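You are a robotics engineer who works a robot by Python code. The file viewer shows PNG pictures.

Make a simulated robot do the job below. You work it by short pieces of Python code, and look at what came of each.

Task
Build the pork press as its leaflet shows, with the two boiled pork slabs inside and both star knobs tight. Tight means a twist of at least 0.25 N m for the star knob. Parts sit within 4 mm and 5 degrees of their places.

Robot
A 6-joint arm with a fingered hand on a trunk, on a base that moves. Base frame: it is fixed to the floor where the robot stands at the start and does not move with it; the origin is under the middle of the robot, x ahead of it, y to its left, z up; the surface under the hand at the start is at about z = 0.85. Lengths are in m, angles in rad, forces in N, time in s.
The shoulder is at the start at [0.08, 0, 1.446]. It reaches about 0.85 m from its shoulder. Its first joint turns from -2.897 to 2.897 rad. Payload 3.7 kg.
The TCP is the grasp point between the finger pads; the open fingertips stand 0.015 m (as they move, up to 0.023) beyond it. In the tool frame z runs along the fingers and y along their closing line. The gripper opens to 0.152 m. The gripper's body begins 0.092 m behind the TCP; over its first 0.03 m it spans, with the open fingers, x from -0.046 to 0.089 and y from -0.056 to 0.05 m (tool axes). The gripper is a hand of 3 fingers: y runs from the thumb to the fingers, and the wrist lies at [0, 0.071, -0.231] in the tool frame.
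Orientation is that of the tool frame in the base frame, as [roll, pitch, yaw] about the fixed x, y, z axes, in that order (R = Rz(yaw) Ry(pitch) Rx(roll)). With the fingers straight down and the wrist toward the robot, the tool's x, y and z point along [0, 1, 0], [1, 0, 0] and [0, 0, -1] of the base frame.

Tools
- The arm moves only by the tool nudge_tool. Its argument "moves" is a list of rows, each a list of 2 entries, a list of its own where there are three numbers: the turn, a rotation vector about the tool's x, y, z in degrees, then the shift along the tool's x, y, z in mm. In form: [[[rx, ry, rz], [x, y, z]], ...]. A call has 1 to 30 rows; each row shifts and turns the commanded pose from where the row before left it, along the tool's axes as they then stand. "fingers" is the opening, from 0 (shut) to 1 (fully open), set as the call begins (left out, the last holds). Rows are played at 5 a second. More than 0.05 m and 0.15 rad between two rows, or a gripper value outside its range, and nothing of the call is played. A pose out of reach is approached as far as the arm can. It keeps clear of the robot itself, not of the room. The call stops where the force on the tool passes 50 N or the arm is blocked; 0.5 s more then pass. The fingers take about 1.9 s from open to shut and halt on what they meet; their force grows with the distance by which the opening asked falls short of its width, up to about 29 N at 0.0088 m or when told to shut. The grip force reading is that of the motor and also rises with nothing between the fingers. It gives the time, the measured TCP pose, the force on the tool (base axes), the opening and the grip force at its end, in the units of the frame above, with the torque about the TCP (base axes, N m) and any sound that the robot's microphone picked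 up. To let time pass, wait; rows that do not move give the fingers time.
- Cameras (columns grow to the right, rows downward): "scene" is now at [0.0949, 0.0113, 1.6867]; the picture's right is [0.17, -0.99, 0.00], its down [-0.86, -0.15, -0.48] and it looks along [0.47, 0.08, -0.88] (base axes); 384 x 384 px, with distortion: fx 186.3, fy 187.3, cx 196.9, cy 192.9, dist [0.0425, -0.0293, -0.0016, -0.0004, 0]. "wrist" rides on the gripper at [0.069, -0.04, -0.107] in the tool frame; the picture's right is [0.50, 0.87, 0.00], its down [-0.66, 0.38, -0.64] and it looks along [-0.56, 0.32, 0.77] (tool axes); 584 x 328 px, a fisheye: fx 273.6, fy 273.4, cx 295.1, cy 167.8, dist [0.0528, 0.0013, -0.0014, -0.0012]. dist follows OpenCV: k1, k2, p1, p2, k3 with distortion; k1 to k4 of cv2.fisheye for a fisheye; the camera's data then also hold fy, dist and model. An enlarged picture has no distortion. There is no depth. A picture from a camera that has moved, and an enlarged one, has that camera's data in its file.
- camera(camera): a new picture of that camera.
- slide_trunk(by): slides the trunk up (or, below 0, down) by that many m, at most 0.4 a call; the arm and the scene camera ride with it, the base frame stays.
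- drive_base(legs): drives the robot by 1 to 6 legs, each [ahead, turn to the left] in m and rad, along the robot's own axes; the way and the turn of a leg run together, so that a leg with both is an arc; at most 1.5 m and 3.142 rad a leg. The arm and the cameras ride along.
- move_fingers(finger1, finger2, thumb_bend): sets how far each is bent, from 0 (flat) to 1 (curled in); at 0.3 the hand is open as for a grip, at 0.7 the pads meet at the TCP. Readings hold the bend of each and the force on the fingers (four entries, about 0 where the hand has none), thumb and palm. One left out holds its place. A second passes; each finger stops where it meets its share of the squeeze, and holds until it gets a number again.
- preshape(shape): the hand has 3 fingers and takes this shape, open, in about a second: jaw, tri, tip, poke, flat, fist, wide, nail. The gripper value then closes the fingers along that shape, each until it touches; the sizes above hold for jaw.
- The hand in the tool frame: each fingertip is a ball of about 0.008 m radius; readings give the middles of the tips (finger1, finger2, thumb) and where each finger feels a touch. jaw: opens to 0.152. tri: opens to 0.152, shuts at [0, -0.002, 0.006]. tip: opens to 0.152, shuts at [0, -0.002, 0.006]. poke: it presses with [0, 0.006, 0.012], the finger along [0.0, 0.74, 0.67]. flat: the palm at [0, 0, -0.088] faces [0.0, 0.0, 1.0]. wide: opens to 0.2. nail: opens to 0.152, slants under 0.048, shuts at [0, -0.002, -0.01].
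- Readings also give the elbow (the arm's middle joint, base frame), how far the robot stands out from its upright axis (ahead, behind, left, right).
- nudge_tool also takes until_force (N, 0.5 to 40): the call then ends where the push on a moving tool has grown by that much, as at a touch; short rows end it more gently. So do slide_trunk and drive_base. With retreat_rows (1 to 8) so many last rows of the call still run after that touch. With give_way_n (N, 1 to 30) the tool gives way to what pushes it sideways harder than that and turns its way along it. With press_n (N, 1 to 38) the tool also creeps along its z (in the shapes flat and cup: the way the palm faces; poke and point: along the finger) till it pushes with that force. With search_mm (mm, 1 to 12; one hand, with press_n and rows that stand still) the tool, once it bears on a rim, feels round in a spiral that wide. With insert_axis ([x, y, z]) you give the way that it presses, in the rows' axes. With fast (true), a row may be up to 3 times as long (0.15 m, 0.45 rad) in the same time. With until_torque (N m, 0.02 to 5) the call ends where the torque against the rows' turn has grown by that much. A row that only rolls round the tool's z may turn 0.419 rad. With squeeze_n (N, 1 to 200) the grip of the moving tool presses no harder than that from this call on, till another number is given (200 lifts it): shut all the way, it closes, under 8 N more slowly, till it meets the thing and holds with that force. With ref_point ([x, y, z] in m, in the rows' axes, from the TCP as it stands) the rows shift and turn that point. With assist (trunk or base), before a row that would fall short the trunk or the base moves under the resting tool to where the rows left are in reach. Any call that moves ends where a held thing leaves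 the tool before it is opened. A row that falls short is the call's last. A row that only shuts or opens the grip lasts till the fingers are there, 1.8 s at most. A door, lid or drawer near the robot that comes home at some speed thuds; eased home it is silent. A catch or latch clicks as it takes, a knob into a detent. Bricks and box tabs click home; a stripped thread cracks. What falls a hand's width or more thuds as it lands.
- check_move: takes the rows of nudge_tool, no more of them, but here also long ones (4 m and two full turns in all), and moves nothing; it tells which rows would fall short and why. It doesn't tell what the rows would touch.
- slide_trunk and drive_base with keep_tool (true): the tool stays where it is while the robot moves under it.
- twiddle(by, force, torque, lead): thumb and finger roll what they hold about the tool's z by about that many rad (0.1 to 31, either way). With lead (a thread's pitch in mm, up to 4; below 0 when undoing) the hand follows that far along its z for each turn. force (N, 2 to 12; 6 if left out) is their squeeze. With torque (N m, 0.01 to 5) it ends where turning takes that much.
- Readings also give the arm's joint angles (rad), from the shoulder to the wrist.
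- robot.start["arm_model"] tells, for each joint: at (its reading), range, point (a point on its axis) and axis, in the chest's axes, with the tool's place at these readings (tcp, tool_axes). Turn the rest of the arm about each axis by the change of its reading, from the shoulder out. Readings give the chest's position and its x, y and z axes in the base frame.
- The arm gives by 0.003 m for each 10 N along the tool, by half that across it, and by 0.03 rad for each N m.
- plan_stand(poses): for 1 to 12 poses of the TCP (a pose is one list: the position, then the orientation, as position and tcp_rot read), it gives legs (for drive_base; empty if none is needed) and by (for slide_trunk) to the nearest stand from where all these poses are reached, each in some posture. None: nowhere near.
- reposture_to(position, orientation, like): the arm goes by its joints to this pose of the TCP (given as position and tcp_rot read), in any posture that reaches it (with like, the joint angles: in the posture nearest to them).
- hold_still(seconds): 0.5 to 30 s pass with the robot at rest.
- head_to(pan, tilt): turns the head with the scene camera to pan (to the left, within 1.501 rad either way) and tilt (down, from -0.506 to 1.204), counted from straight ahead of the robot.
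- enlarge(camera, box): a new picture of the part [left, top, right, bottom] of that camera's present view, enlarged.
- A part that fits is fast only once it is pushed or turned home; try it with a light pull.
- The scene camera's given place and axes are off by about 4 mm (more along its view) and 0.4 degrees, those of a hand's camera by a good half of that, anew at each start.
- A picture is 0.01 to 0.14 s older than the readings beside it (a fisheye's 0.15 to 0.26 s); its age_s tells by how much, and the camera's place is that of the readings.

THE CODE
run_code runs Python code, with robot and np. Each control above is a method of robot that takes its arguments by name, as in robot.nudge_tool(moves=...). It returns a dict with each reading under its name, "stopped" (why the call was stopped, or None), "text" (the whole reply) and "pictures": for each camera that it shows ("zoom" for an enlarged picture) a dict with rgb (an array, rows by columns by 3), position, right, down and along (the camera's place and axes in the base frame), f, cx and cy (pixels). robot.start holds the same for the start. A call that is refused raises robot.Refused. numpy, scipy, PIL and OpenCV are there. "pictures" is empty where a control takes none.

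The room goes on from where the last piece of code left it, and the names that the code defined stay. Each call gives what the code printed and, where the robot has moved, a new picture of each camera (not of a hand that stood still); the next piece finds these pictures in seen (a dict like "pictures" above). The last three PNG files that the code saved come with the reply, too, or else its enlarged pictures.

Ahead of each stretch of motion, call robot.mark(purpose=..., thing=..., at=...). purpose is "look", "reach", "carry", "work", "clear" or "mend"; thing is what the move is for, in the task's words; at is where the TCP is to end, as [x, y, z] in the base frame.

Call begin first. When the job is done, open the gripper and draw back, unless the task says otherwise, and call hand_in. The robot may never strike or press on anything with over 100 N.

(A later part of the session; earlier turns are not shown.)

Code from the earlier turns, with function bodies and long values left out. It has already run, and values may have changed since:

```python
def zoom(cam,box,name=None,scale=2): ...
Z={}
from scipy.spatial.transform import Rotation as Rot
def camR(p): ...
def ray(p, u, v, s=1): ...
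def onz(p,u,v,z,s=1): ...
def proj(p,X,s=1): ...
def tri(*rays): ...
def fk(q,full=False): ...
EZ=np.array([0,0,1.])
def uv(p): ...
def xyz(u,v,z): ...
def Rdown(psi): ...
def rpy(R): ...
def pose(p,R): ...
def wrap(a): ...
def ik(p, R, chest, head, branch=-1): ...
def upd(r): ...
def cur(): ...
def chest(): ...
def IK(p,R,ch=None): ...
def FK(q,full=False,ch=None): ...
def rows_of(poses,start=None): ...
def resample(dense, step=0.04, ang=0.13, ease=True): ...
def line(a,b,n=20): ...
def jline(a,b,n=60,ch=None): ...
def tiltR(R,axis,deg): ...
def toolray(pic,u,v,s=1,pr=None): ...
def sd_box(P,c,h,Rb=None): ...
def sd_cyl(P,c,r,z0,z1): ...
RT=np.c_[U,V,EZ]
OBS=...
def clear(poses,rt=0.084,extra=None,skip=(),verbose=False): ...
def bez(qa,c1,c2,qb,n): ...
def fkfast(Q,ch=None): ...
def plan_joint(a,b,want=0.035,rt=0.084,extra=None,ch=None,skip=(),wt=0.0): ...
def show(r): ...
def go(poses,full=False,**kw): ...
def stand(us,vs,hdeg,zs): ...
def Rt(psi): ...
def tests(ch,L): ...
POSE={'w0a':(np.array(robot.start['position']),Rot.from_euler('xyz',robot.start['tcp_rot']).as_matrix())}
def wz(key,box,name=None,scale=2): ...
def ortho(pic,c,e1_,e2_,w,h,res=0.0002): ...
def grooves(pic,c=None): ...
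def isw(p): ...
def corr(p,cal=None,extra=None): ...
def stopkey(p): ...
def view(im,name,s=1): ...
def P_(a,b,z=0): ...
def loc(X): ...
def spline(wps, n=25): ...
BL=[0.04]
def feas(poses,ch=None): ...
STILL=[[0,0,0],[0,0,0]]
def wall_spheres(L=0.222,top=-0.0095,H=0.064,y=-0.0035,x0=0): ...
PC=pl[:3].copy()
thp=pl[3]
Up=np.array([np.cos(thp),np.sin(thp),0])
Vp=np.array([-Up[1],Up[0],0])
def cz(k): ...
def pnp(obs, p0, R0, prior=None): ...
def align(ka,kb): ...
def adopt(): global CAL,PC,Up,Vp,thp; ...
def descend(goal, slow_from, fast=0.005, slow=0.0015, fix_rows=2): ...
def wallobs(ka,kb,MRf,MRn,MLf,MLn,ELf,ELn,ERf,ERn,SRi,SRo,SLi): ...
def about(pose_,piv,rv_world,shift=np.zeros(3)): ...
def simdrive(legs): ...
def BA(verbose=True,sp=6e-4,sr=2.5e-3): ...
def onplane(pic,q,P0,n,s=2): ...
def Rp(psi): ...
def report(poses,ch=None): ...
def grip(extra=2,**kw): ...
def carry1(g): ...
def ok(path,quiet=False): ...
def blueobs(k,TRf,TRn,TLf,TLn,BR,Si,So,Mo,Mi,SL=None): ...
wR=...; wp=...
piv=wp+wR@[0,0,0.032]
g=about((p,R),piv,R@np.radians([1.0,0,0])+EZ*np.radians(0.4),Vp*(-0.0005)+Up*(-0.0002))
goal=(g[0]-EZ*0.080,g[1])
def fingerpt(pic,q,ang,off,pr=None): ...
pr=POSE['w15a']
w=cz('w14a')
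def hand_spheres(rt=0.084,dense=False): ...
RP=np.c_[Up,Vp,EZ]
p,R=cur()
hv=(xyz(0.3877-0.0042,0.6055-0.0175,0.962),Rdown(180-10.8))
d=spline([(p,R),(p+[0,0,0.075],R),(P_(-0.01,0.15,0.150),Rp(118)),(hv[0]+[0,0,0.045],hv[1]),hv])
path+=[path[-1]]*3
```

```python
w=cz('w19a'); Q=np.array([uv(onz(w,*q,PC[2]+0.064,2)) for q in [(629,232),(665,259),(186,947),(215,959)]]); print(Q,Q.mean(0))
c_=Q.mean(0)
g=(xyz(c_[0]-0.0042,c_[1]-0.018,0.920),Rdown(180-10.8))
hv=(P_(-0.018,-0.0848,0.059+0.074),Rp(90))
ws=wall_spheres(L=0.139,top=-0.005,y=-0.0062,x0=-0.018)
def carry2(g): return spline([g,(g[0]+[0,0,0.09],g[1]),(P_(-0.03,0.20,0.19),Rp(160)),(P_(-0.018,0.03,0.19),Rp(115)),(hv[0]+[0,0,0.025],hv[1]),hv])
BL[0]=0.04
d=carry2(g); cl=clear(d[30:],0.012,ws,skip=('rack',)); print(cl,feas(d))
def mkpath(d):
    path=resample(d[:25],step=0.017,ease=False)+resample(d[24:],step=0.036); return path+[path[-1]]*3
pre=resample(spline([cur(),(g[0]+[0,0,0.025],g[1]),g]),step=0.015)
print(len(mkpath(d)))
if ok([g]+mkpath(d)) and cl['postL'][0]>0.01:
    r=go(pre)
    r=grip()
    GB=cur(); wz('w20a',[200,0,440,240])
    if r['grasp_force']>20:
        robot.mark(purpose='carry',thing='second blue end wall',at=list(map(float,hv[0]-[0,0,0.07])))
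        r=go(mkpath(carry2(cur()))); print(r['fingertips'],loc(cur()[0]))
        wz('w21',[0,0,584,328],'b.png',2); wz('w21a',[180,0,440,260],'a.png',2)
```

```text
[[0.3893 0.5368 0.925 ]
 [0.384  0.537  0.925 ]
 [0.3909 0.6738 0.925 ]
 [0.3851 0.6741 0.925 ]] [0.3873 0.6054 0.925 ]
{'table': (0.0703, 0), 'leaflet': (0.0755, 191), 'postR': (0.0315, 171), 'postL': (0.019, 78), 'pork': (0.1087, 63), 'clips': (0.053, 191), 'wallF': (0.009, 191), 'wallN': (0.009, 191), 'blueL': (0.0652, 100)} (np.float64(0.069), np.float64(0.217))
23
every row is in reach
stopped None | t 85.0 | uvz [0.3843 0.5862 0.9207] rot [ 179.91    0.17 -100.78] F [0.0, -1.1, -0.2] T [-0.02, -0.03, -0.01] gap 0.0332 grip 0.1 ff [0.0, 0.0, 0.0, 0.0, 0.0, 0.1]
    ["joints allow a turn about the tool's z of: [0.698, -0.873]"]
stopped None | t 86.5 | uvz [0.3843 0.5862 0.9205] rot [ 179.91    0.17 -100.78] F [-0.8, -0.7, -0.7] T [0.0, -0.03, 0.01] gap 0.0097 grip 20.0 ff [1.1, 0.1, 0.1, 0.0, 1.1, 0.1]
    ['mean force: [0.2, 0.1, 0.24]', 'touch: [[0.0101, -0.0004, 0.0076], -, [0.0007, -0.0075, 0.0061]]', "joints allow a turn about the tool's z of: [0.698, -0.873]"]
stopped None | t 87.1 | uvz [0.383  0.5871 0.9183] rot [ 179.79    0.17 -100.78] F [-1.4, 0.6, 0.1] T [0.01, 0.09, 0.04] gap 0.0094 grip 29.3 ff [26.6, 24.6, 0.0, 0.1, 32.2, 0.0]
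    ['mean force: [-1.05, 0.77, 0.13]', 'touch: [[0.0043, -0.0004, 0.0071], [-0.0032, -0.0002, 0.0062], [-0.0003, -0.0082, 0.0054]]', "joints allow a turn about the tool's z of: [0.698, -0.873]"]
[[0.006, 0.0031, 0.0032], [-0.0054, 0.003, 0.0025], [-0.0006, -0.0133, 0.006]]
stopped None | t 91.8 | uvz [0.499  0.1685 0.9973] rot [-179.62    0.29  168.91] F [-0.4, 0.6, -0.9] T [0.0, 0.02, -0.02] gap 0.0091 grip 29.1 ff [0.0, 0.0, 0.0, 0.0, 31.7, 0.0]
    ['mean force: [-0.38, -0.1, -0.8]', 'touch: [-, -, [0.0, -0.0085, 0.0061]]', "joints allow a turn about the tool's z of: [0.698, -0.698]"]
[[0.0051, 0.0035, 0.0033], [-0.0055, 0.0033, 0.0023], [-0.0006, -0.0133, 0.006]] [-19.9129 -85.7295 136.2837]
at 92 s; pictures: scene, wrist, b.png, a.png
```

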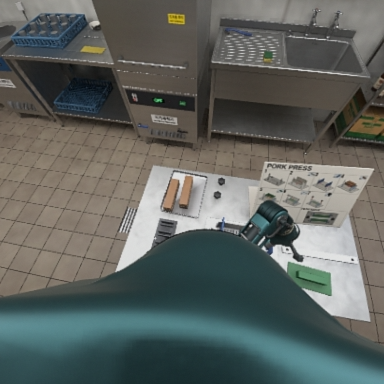

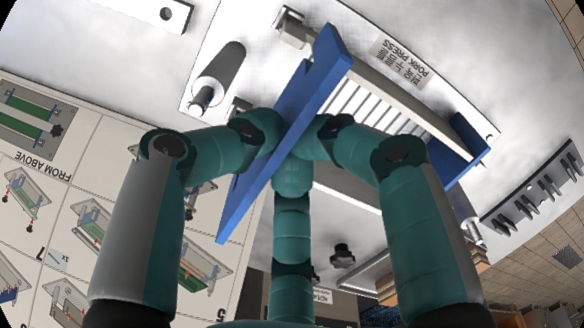

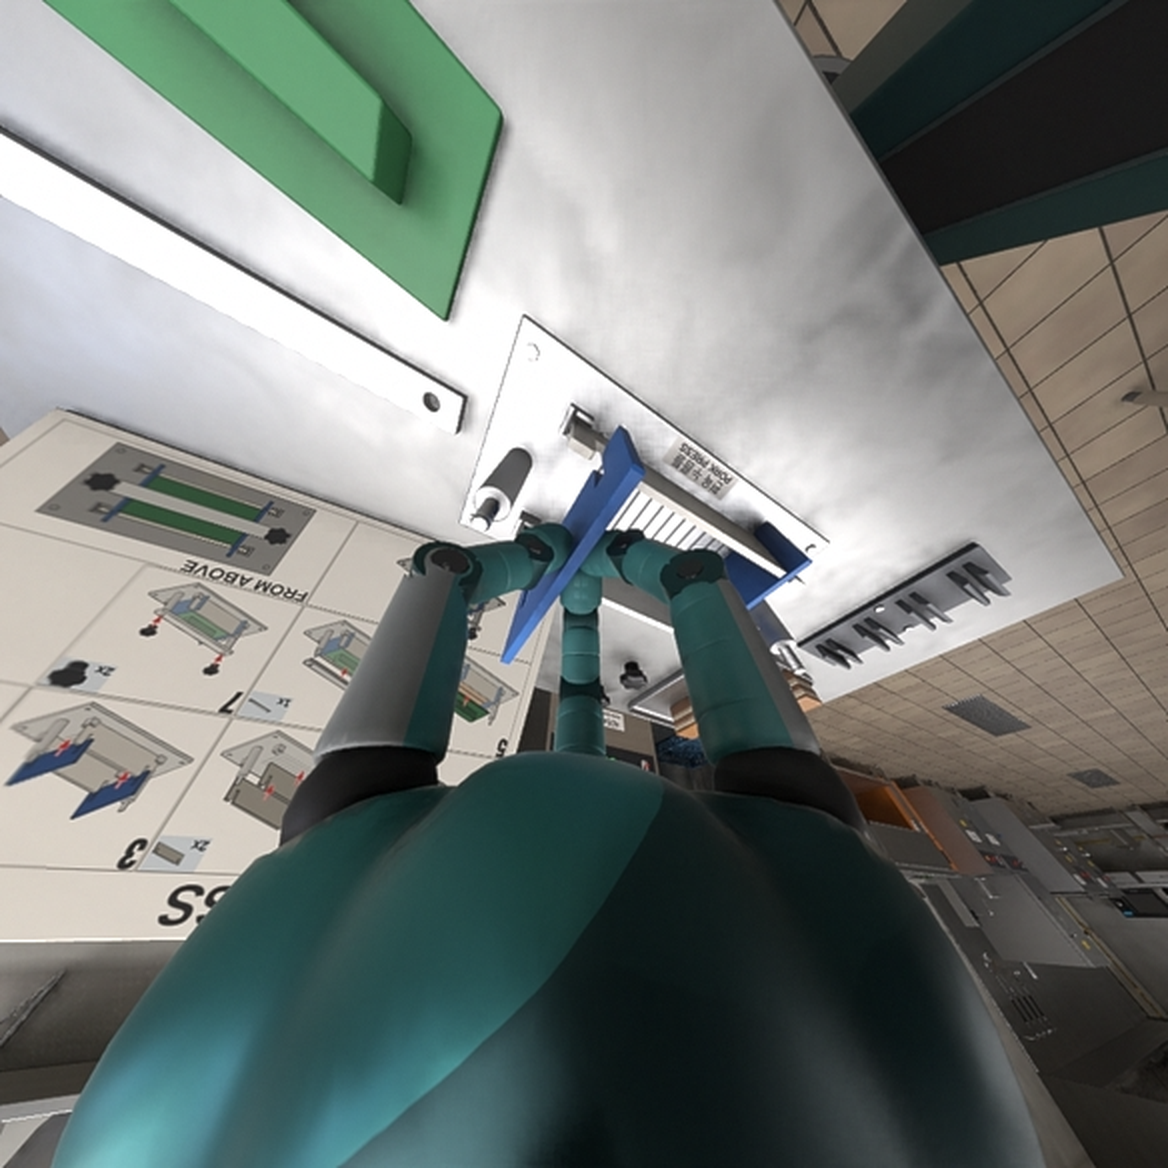

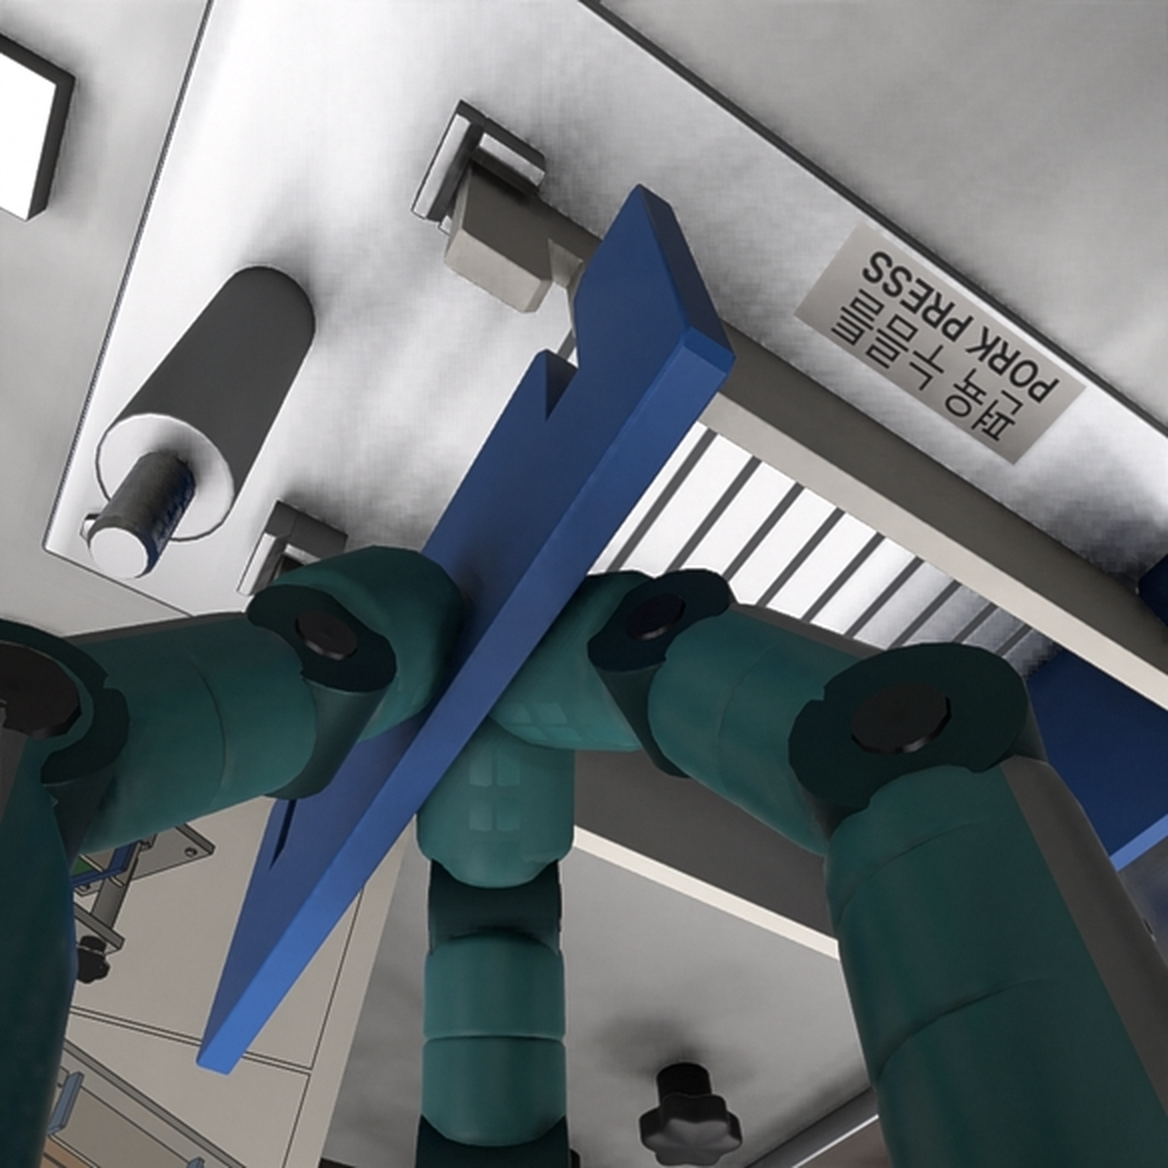

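```python
p,R=cur()
wp,wR=pnp(blueobs('w21a',(680,343),(727,374),(197,1063),(228,1075),(640,185),(546,420),(578,366),(574,302),(546,350),(270,868)),p+R@[-0.018,-0.0065,-0.005],R)
print('in tool',R.T@(wp-p)*1000,np.degrees(Rot.from_matrix(R.T@wR).as_rotvec()),'yaw',np.degrees(np.arctan2(wR[1,1],wR[0,1])-thp))
for m in [(49,0,64),(-49,0,64),(49,0,32),(-49,0,32),(0,0,0)]: print(m,loc(wp+wR@np.array(m)/1000))
w=cz('w21a')
print('ear',[loc(onz(w,*q,PC[2]+0.064,2)) for q in [(459,231),(443,262),(540,281),(524,311)]],'slot bottom',loc(onz(w,549,238,PC[2]+0.032,2)))
print('stop',loc(onz(w,460,100,PC[2],2)),loc(onz(w,411,209,PC[2]+0.016,2)),'stud',loc(onz(w,118,552,PC[2]+0.1105,2)),'sh',loc(onz(w,164,477,PC[2]+0.0855,2)),'corner',loc(onz(w,44,549,PC[2],2)))
print('far wall top',[loc(onz(w,*q,PC[2]+0.064,2)) for q in [(576,827),(576,843),(838,942),(838,959)]])
```

```text
res [-0.9 -0.6  1.1  0.3 -0.4 -0.2  0.3 -1.  -0.7 -0.8  1.1 -0.7 -0.8  3.4 -0.2  1.1  0.8 -0.7 -0.2  1.5] sd [0.1453 0.1662 0.4114] [0.236  0.198  0.1315]
in tool [-19.5459  -5.3959  -7.3158] [-1.4065  1.7011  0.0154] yaw 89.79391966671929
(49, 0, 64) [-50.9813 -89.828   80.9721]
(-49, 0, 64) [ 46.9883 -90.1369  78.5527]
(49, 0, 32) [-50.1933 -90.4051 112.9572]
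(-49, 0, 32) [ 47.7764 -90.714  110.5378]
(0, 0, 0) [ -0.4204 -91.1366 143.7326]
ear [array([ -50.0028, -110.3615,   64.    ]), array([ -44.7631, -110.4846,   64.    ]), array([-50.0878, -95.5077,  64.    ]), array([-44.8297, -95.4356,  64.    ])] slot bottom [-50.725  -93.2105  32.    ]
stop [ -57.7019 -117.2742    0.    ] [ -38.8335 -117.4655   16.    ] stud [   1.1721 -136.1624  110.5   ] sh [   0.9369 -136.2779   85.5   ] corner [  84.1435 -165.7807    0.    ]
far wall top [array([ 49.5094, -25.6728,  64.    ]), array([ 54.0002, -22.8354,  64.    ]), array([49.9647, 56.7118, 64.    ]), array([55.2729, 61.4314, 64.    ])]
at 92 s; pictures: none, as the robot has not moved
```

```python
piv=wp+wR@[0,0,0.032]
g=about((p,R),piv,R@np.radians([0.5,-0.5,0])+EZ*np.radians(0.2),Vp*(0.0006)+Up*(0.0027))
off=Up*0.001+Vp*0.0013
def fineclear(pose_,rt):
    S=hand_spheres(rt,True); P=S[:,:3]@pose_[1].T+pose_[0]-off
    return {k:round(1000*float((OBS[k](P)-S[:,3]).min()),1) for k in ('postR','wallN','wallF')}
for h in (40,30,20,12,8,4,0):
    q=(g[0]-EZ*(0.0795-h/1000),g[1]); print(h,loc(q[0]).round(1),fineclear(q,0.010),fineclear(q,0.018))
```

```text
40 [-17.4 -85.   96.6] {'postR': 14.8, 'wallN': 23.0, 'wallF': 51.7} {'postR': 10.0, 'wallN': 19.4, 'wallF': 46.0}
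30 [-17.4 -85.   86.6] {'postR': 10.8, 'wallN': 15.6, 'wallF': 46.2} {'postR': 6.5, 'wallN': 10.7, 'wallF': 40.6}
20 [-17.4 -85.   76.6] {'postR': 7.3, 'wallN': 9.8, 'wallF': 40.8} {'postR': 4.5, 'wallN': 4.1, 'wallF': 35.3}
12 [-17.4 -85.   68.6] {'postR': 5.3, 'wallN': 5.2, 'wallF': 36.9} {'postR': 3.6, 'wallN': -0.5, 'wallF': 31.2}
8 [-17.4 -85.   64.6] {'postR': 5.1, 'wallN': 2.9, 'wallF': 35.0} {'postR': 2.0, 'wallN': -2.7, 'wallF': 29.0}
4 [-17.4 -85.   60.6] {'postR': 5.1, 'wallN': 0.6, 'wallF': 33.0} {'postR': 0.7, 'wallN': -5.0, 'wallF': 27.0}
0 [-17.4 -85.   56.6] {'postR': 3.5, 'wallN': -1.7, 'wallF': 31.0} {'postR': -0.2, 'wallN': -7.1, 'wallF': 25.0}
at 92 s; pictures: none, as the robot has not moved
```

```python
goal=(g[0]-EZ*(0.0795-0.009),g[1])
path=descend(goal,p[2]-0.036,fast=0.0045,slow=0.0024,fix_rows=2); path+=[path[-1]]*2; print(len(path))
if ok(path,True):
    r=go(path,until_force=7); print(loc(cur()[0]),r['bend'])
    wz('w22',[0,0,584,328]); wz('w22a',[130,0,440,300],'a.png',2)
```

```text
25
stopped None | t 97.0 | uvz [0.503  0.1693 0.9249] rot [-179.39    0.8   169.25] F [-1.8, 1.0, -0.5] T [0.03, 0.02, 0.0] gap 0.0091 grip 28.3 ff [0.0, 0.1, 0.0, 0.1, 31.7, 0.0]
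    ['mean force: [-1.06, 0.32, -0.61]', 'touch: [-, -, [-0.0001, -0.0088, 0.0062]]', "joints allow a turn about the tool's z of: [1.047, -0.698]"]
[-15.906  -84.8548  63.8837] [0.72, 0.72, 0.67]
at 97 s; pictures: scene, wrist, a.png
```

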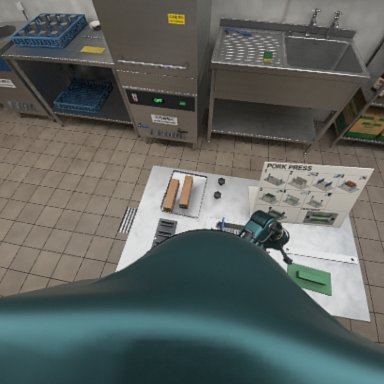

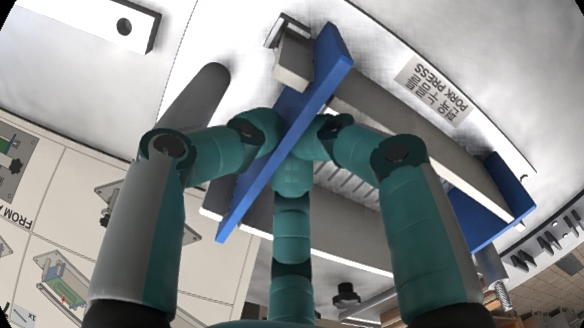

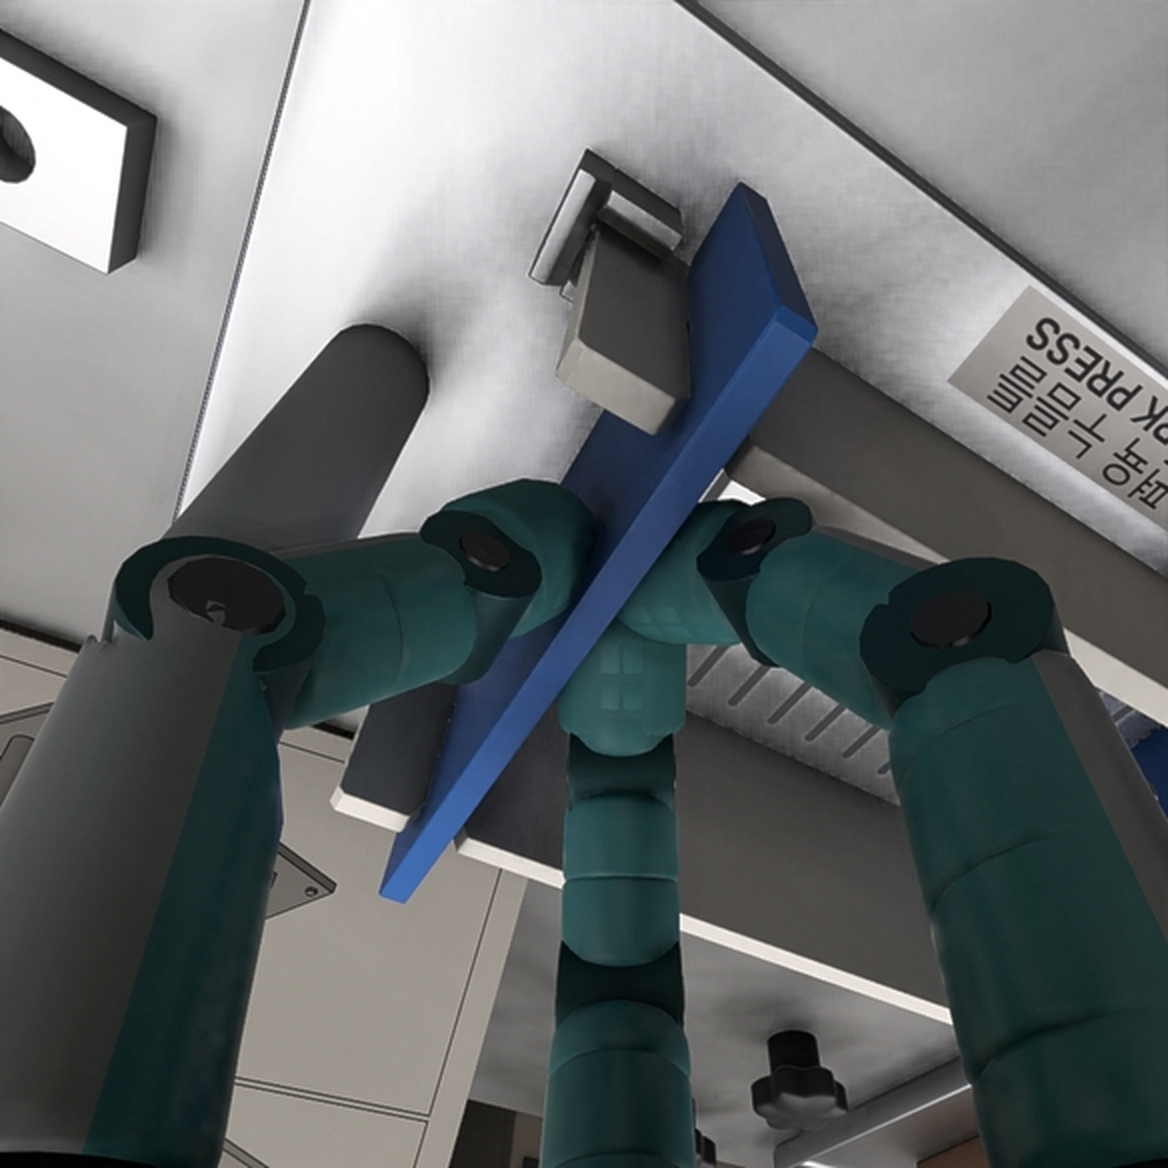

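```python
robot.mark(purpose='clear',thing='second blue end wall',at=list(map(float,cur()[0]+[0,0,0.08])))
r=upd(robot.move_fingers(finger1=0.685,finger2=0.685,thumb_bend=0.645)); show(r); print(r['fingertips'],r['bend']); print(r['text'].split('\n')[-4:])
wz('w23a',[130,0,440,300],'a.png',2)
```

```text
stopped None | t 98.2 | uvz [0.5039 0.1681 0.9259] rot [-179.34    0.92  169.37] F [0.2, 1.0, 0.2] T [0.02, -0.03, 0.0] gap 0.0091 grip 0.7 ff [0.1, 0.1, 0.0, 0.0, 0.3, 0.0]
[[0.01, 0.0056, 0.0063], [-0.0104, 0.0057, 0.0056], [-0.0002, -0.0156, 0.0056]] [0.68, 0.68, 0.67]
['stands out: [0.387, 0.268, 0.304, 0.304]', 'chest position: [0.2418, 0.3655, 1.4741]', 'chest axes: [[0.9828, -0.1844, -0.0001], [0.1844, 0.9828, 0.0], [0.0001, -0.0001, 1.0]]', 'head pan, tilt: [0.173, 1.068]']
at 98 s; pictures: scene, wrist, a.png
```

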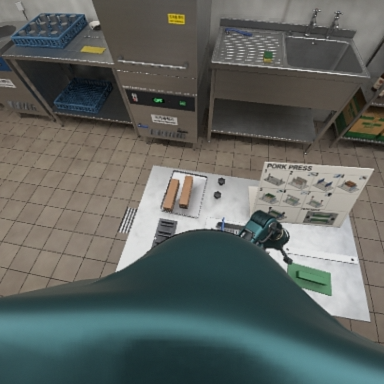

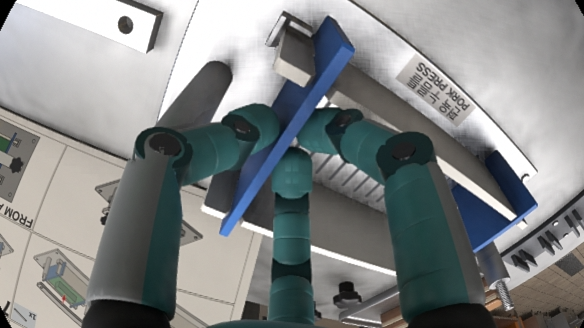

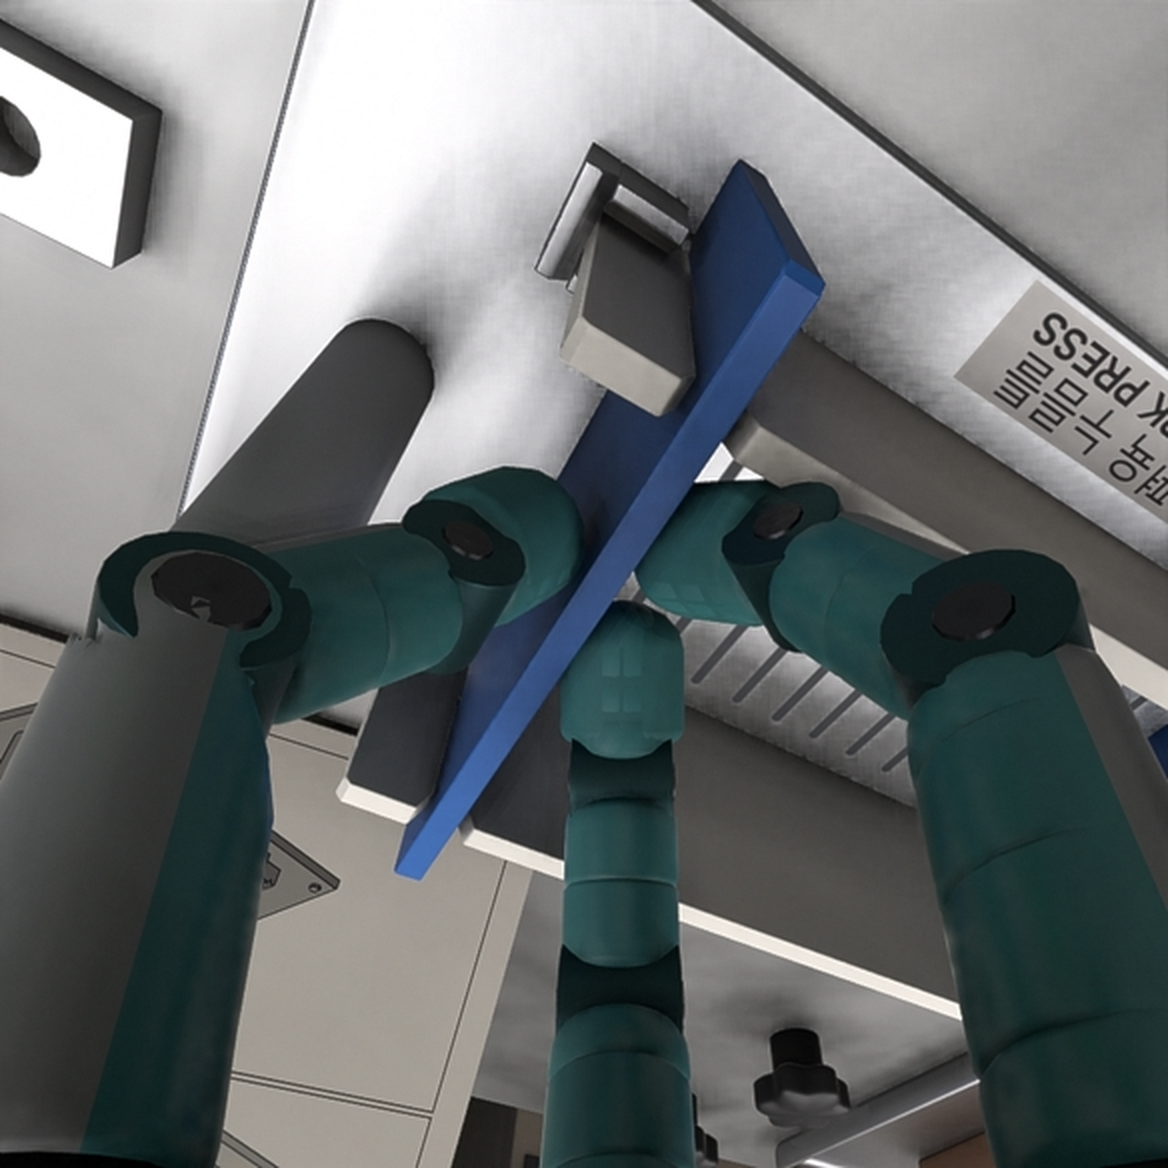

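```python
p,R=cur(); w=cz('w23a')
o=[('w23a',(782,274,2),(68.3,-2.9,0)),('w23a',(818,297,2),(68.3,2.9,0)),('w23a',(394,871,2),(-68.5,-2.9,0)),('w23a',(421,880,2),(-68.5,2.9,0)),('w23a',(741,159,2),(69.3,-3,63.3))]
print('blue top corners',[loc(onplane(w,q,P_(0,-0.091+0.0013+s*0.0029,0),Vp)).round(1) for q,s in [((782,274),-1),((818,297),1),((394,871),-1),((421,880),1),((741,159),-1)]])
print('long wall tops',[loc(onplane(w,q,P_(a_+0.001,0,0),Up)).round(1) for q,a_ in [((681,392),-0.052),((660,416),-0.046),((408,815),0.046),((464,843),0.052)]])
view(Z['s3pork']['rgb'],'a.png',3); view(Z['s2pork']['rgb'],'b.png',3); view(Z['w4c']['rgb'],'c.png',2)
```

```text
blue top corners [array([-66.8, -92.6,  59.6]), array([-66.8, -86.8,  58.7]), array([ 69. , -92.6,  64.7]), array([ 67.8, -86.8,  65.5]), array([-68.3, -92.6, -10.9])]
long wall tops [array([-51. , -97.5,  69.1]), array([-45. , -96.8,  63.5]), array([ 47. , -97.1,  66.9]), array([ 53. , -83.4,  64.2])]
at 98 s; pictures: a.png, b.png, c.png
```

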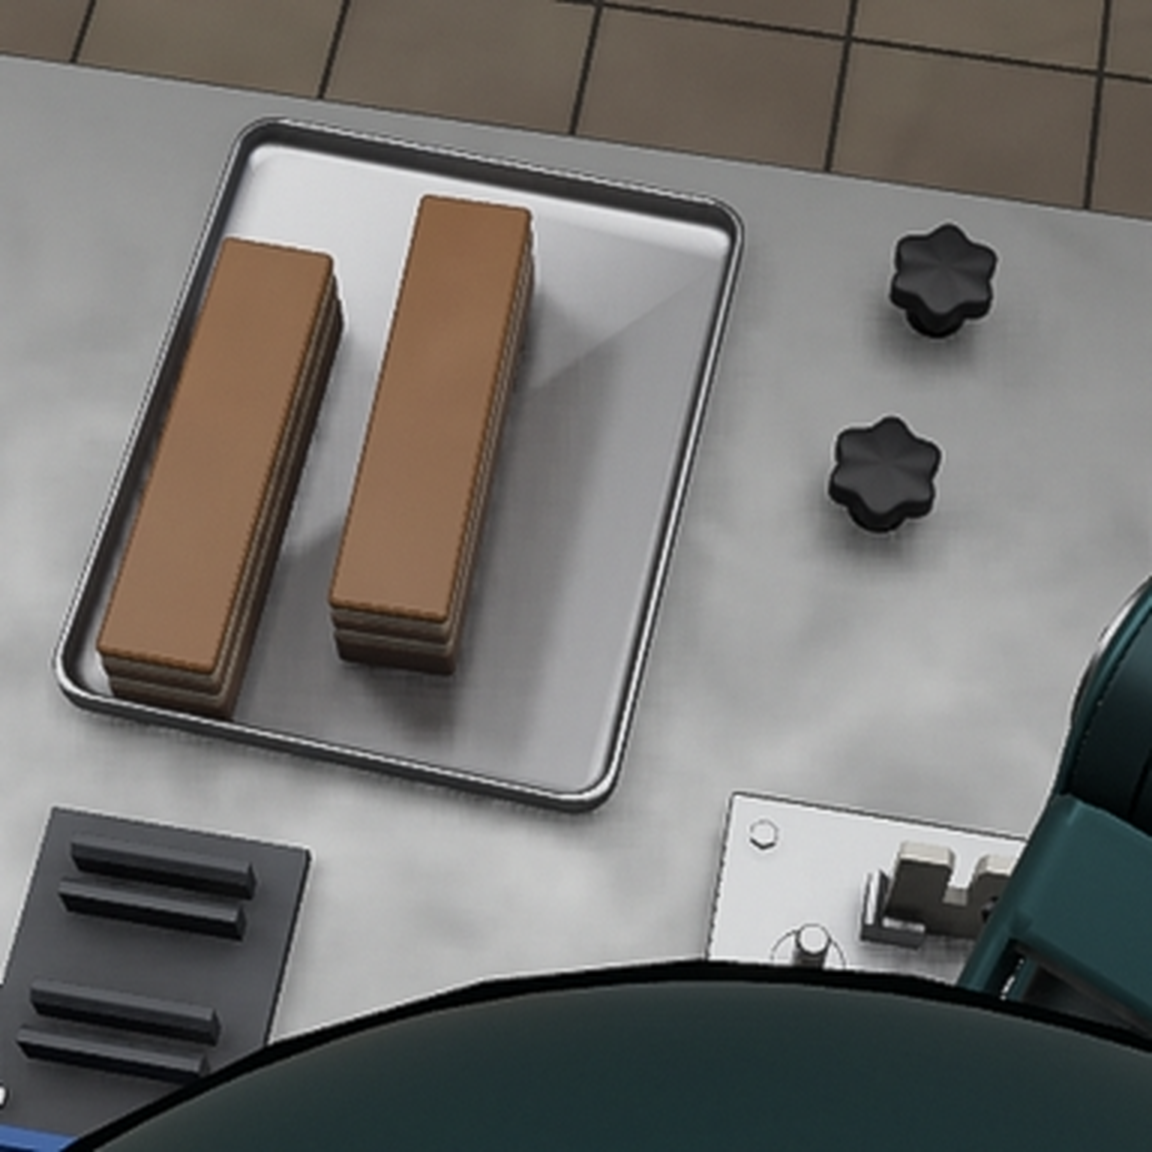

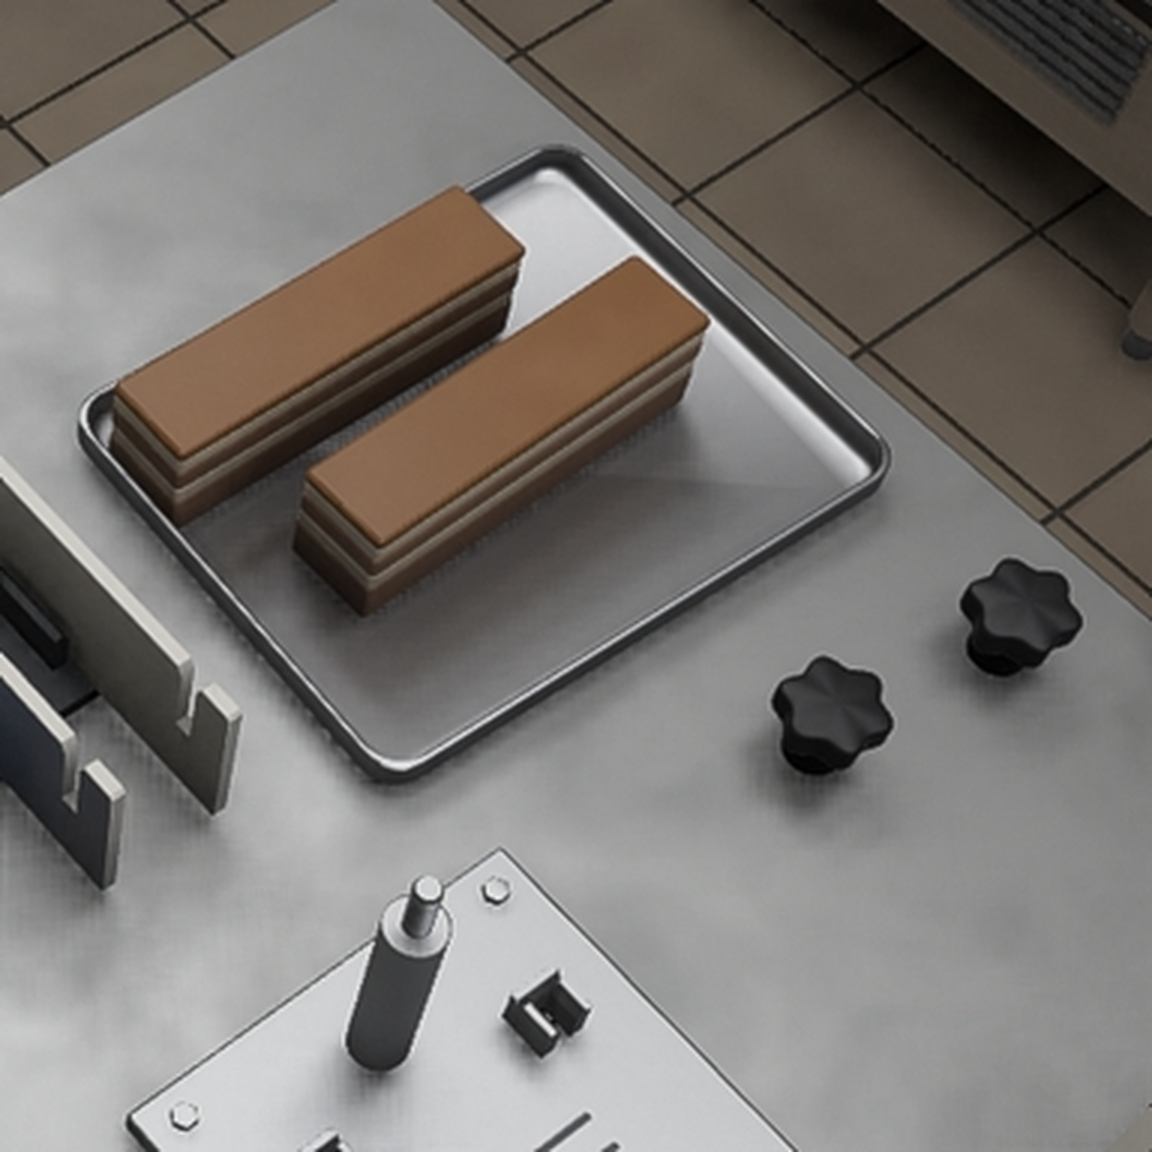

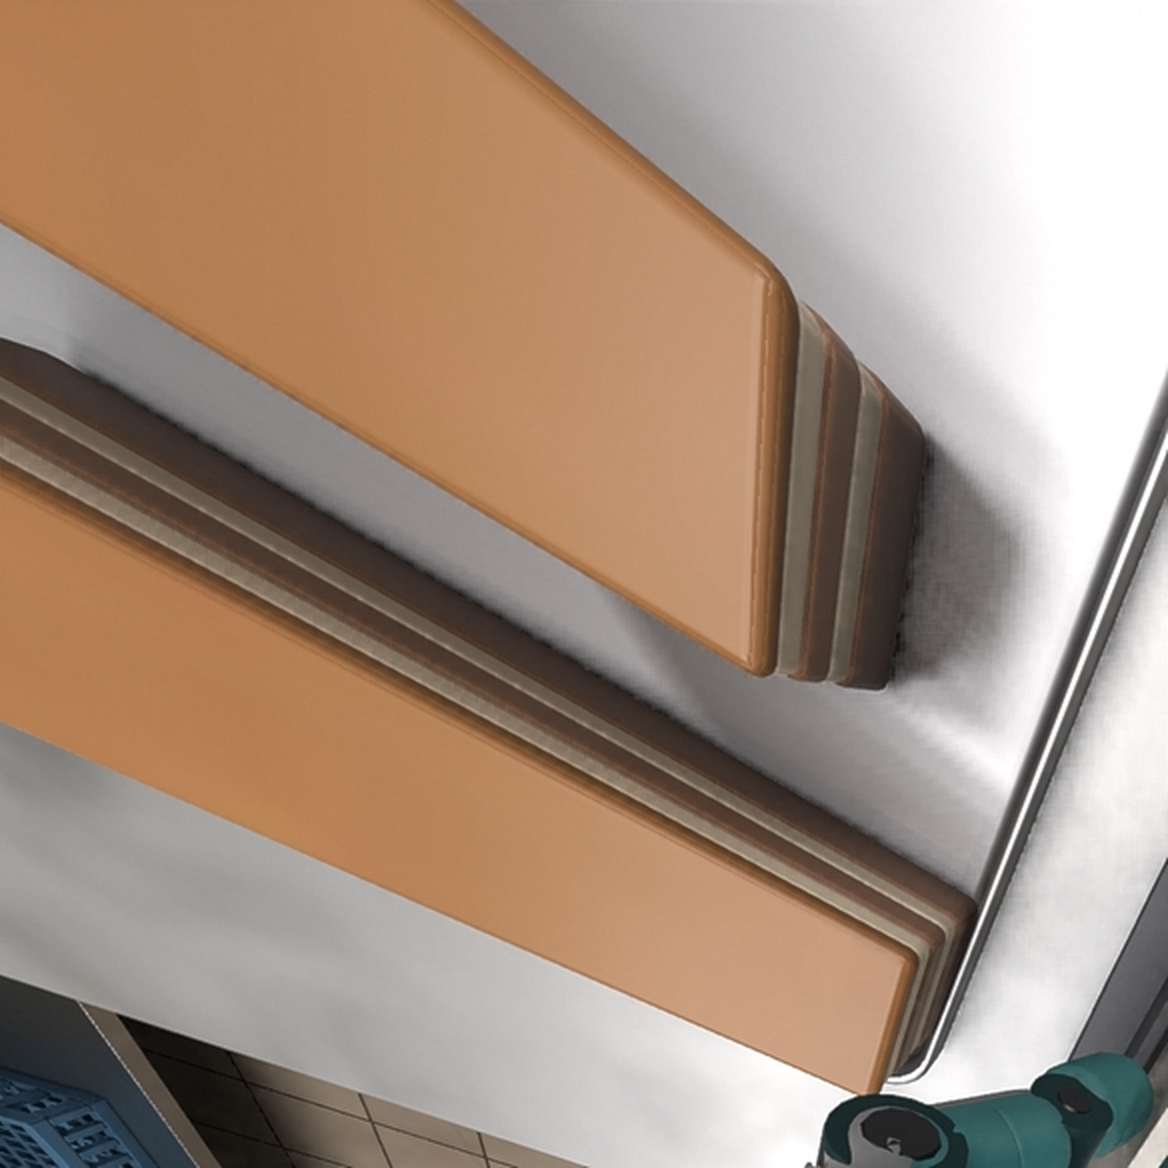

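```python
def T3(**k):
    X,e=tri(*[ray(cz(n),*q,2 if isw(Z[n]) else 3) for n,q in k.items()]); return X,np.round(np.array(e)*1000,1)
PK={}
for n,k in dict(p2NL=dict(s3pork=(329,603),s2pork=(306,472),tray=(279,563),w4c=(760,674)),p2NR=dict(s3pork=(447,620),s2pork=(380,544),tray=(388,596),w4c=(772,270)),
 p2FL=dict(s3pork=(421,195),s2pork=(635,254),tray=(500,225)),p2FR=dict(s3pork=(530,209),s2pork=(711,322),tray=(602,251)),p2B=dict(s3pork=(453,674),s2pork=(362,616),tray=(417,684),w4c=(925,437)),
 p1NL=dict(s3pork=(98,650),s2pork=(117,383),tray=(40,573)),p1NR=dict(s3pork=(214,671),s2pork=(181,457),tray=(148,604),w4c=(912,957)),p1FL=dict(s3pork=(224,238),s2pork=(456,184),tray=(293,236)),p1FR=dict(s3pork=(333,256),s2pork=(525,249),tray=(389,266)),
 k1=dict(s3pork=(885,466),s2pork=(834,706),tray=(893,543)),k2=dict(s3pork=(944,267),s2pork=(1023,605),tray=(1019,380))).items():
    X,e=T3(**k); PK[n]=X; print(n,uv(X),e)
w=cz('s3pork')
for nm,qs in dict(p2=[(329,603),(447,620),(421,195),(530,209)],p1=[(98,650),(214,671),(224,238),(333,256)]).items():
    Q=np.array([uv(onz(w,*q,0.902,3)) for q in qs]); ax=(Q[2]+Q[3]-Q[0]-Q[1])/2
    print(nm,Q.mean(0),'len',np.linalg.norm(ax),'dir',np.degrees(np.arctan2(ax[1],ax[0])),'wid',np.linalg.norm(Q[0]-Q[1]),np.linalg.norm(Q[2]-Q[3]))
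```

```text
p2NL [0.6317 0.564  0.904 ] [1.2 0.8 1.1 0.5]
p2NR [0.6331 0.5246 0.9022] [1.5 1.  0.9 0.7]
p2FL [0.7977 0.5654 0.9041] [1.  0.6 0.7]
p2FR [0.7976 0.5249 0.9048] [0.8 0.2 0.8]
p2B [0.6322 0.5246 0.8574] [1.  0.6 0.8 1. ]
p1NL [0.6016 0.6359 0.9046] [1.1 1.7 0.9]
p1NR [0.6009 0.5962 0.9041] [1.1 0.8 1.6 0.4]
p1FL [0.7675 0.632  0.9041] [1.  0.8 0.8]
p1FR [0.7644 0.5911 0.9068] [0.5 0.6 0.3]
k1 [0.7253 0.3847 0.884 ] [0.9 0.4 1.2]
k2 [0.8116 0.3731 0.8828] [0.1 0.6 0.7]
p2 [0.7149 0.5449 0.902 ] len 0.16678287872333075 dir 0.5776964321168483 wid 0.040336127957326474 0.04038279361816133
p1 [0.6841 0.6144 0.902 ] len 0.1662298791803518 dir -1.4344711163735793 wid 0.03988319985230977 0.04056809362794336
at 98 s; pictures: none, as the robot has not moved
```

```python
OBS['blueR']=lambda P:sd_box(P,P_(0,-0.091,0.032),np.array([0.0695,0.003,0.032]),RP)
OBS['rack']=lambda P:sd_box(P,xyz(0.46,0.606,0.865),np.array([0.1,0.03,0.015]),RT)
OBS['pork']=lambda P:np.minimum(sd_box(P,xyz(0.684,0.6144,0.88),np.array([0.084,0.022,0.025]),RT),sd_box(P,xyz(0.715,0.545,0.88),np.array([0.084,0.021,0.025]),RT))
OBS['knobs']=lambda P:np.minimum(sd_cyl(P,PK['k1'],0.021,0.85,0.885),sd_cyl(P,PK['k2'],0.021,0.85,0.885))
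p,R=cur()
up=(p+[0,0,0.085],R)
hv=(xyz(0.684,0.6144-0.0093,0.955),Rt(-91.4))
d=plan_joint(up,hv,want=0.045,rt=0.045); print(clear(d,0.045),feas(d))
path=resample(d,step=0.045,ang=0.17); print(len(path)); report(path)
print(ok([up]+path[:29]))
```

```text
{'table': (0.0845, 119), 'leaflet': (0.085, 12), 'postR': (0.0229, 1), 'postL': (0.0449, 15), 'rack': (0.0996, 119), 'pork': (0.0354, 119), 'clips': (0.0886, 19), 'wallF': (0.0445, 10), 'wallN': (0.0635, 3), 'blueL': (0.0459, 19), 'blueR': (0.0558, 5), 'knobs': (0.0934, 26)} (np.float64(0.107), np.float64(0.0715))
25
[0.5186 0.1844 1.0068] psi 90 tilt 3 [ 0.54  0.06  0.    2.05 -0.55 -1.66 -2.26] m 0.35 dr 0.227
[0.546  0.2189 1.0001] psi 90 tilt 9 [ 0.47  0.05  0.    2.03 -0.49 -1.68 -2.13] m 0.33 dr 0.224
[0.5706 0.2558 0.9953] psi 89 tilt 15 [ 0.4   0.05  0.    2.02 -0.43 -1.7  -2.  ] m 0.31 dr 0.221
[0.5925 0.2946 0.9925] psi 88 tilt 21 [ 0.33  0.05  0.    2.   -0.37 -1.72 -1.85] m 0.29 dr 0.217
[0.6118 0.3348 0.9916] psi 86 tilt 27 [ 0.25  0.06  0.    1.99 -0.3  -1.74 -1.69] m 0.27 dr 0.213
[0.6286 0.3761 0.9926] psi 83 tilt 32 [ 0.18  0.06  0.    1.96 -0.24 -1.76 -1.52] m 0.25 dr 0.208
[0.6436 0.418  0.9953] psi 78 tilt 38 [ 0.1   0.07  0.    1.94 -0.16 -1.79 -1.31] m 0.22 dr 0.203
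[0.6568 0.4585 0.9992] psi 69 tilt 43 [ 0.02  0.09  0.    1.91 -0.08 -1.82 -1.09] m 0.19 dr 0.196
[0.6675 0.4915 1.0031] psi 58 tilt 46 [-0.04  0.11  0.    1.88 -0.   -1.84 -0.86] m 0.17 dr 0.189
[0.6767 0.517  1.0061] psi 45 tilt 48 [-0.1   0.14  0.    1.84  0.07 -1.86 -0.64] m 0.14 dr 0.182
[0.685  0.536  1.0081] psi 31 tilt 48 [-0.14  0.17  0.    1.81  0.13 -1.88 -0.42] m 0.13 dr 0.175
[0.6924 0.5495 1.0088] psi 18 tilt 48 [-0.18  0.19  0.    1.78  0.19 -1.89 -0.21] m 0.11 dr 0.168
[0.699  0.5586 1.0086] psi 6 tilt 46 [-0.21  0.22  0.    1.74  0.25 -1.9  -0.01] m 0.11 dr 0.160
[0.7046 0.5643 1.0075] psi -5 tilt 44 [-0.23  0.26  0.    1.7   0.3  -1.9   0.19] m 0.11 dr 0.153
[0.7091 0.5675 1.0058] psi -14 tilt 41 [-0.24  0.29  0.    1.66  0.34 -1.89  0.37] m 0.11 dr 0.145
[0.7124 0.5689 1.0034] psi -23 tilt 38 [-0.26  0.32  0.    1.62  0.39 -1.88  0.56] m 0.13 dr 0.137
[0.7144 0.5693 1.0005] psi -31 tilt 34 [-0.26  0.34  0.    1.58  0.43 -1.86  0.74] m 0.14 dr 0.130
[0.7149 0.5696 0.9971] psi -39 tilt 30 [-0.27  0.37  0.    1.54  0.46 -1.84  0.91] m 0.17 dr 0.122
[0.7139 0.5704 0.993 ] psi -47 tilt 26 [-0.27  0.4   0.    1.49  0.5  -1.8   1.08] m 0.20 dr 0.114
[0.7114 0.5722 0.9882] psi -55 tilt 22 [-0.28  0.42  0.    1.45  0.53 -1.76  1.24] m 0.25 dr 0.106
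[0.7075 0.5757 0.9827] psi -63 tilt 17 [-0.28  0.44  0.    1.4   0.56 -1.71  1.39] m 0.30 dr 0.098
[0.7023 0.5812 0.9761] psi -71 tilt 12 [-0.28  0.45  0.    1.35  0.59 -1.65  1.54] m 0.35 dr 0.091
[0.6958 0.589  0.9686] psi -79 tilt 8 [-0.28  0.47  0.    1.3   0.62 -1.59  1.69] m 0.42 dr 0.083
[0.6882 0.5992 0.9598] psi -87 tilt 3 [-0.29  0.47  0.    1.25  0.65 -1.51  1.83] m 0.50 dr 0.075
[0.684  0.6051 0.955 ] psi -91 tilt 0 [-0.29  0.47  0.    1.23  0.66 -1.47  1.9 ] m 0.54 dr 0.072
every row is in reach
True
at 98 s; pictures: scene, wrist
```

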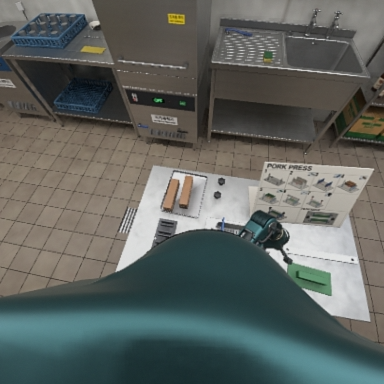

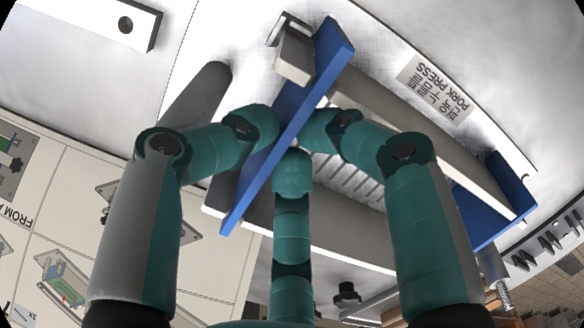

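```python
p,R=cur()
path=[(p+[0,0,z],R) for z in (0.008,0.022,0.045,0.07,0.085)]
r=go(path); wz('w24',[100,0,480,260],'b.png',2)
d=plan_joint(cur(),hv,want=0.045,rt=0.045); print(clear(d,0.045),feas(d))
path=resample(d,step=0.045,ang=0.148); print(len(path))
robot.mark(purpose='reach',thing='boiled pork slab',at=list(map(float,hv[0]-[0,0,0.053])))
if len(path)<=30 and ok(path):
    path+=[path[-1]]*min(3,30-len(path))
    r=go(path,fingers=0.49); print(r['fingertips'])
    r=upd(robot.hold_still(seconds=0.5))
    wz('w25',[0,0,584,328]); wz('w25a',[130,0,470,260],'a.png',2)
```

```text
stopped None | t 99.8 | uvz [0.5027 0.1694 1.0109] rot [-179.34    0.92  169.37] F [0.3, 0.8, -0.4] T [0.0, 0.04, -0.01] gap 0.0091 grip 0.1 ff [0.0, 0.0, 0.0, 0.1, 0.1, 0.0]
    ["joints allow a turn about the tool's z of: [0.524, -0.698]"]
{'table': (0.0845, 119), 'leaflet': (0.0861, 12), 'postR': (0.0236, 1), 'postL': (0.0448, 15), 'rack': (0.0996, 119), 'pork': (0.0354, 119), 'clips': (0.0888, 20), 'wallF': (0.0444, 10), 'wallN': (0.0633, 3), 'blueL': (0.0457, 19), 'blueR': (0.0561, 5), 'knobs': (0.0941, 27)} (np.float64(0.104), np.float64(0.0714))
28
every row is in reach
stopped None | t 106.0 | uvz [0.6846 0.6069 0.9527] rot [-179.97    0.23  -12.38] F [-0.8, 0.9, -0.9] T [-0.05, 0.01, 0.0] gap 0.0746 grip 0.1 ff [0.0, 0.0, 0.1, 0.0, 0.0, 0.0]
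    ['mean force: [-0.1, 0.07, 0.1]', "joints allow a turn about the tool's z of: [0.873, -1.222]"]
[[0.039, 0.023, 0.0051], [-0.0393, 0.0233, 0.0057], [0.0, -0.0454, 0.0055]]
at 107 s; pictures: scene, wrist, b.png, a.png
```

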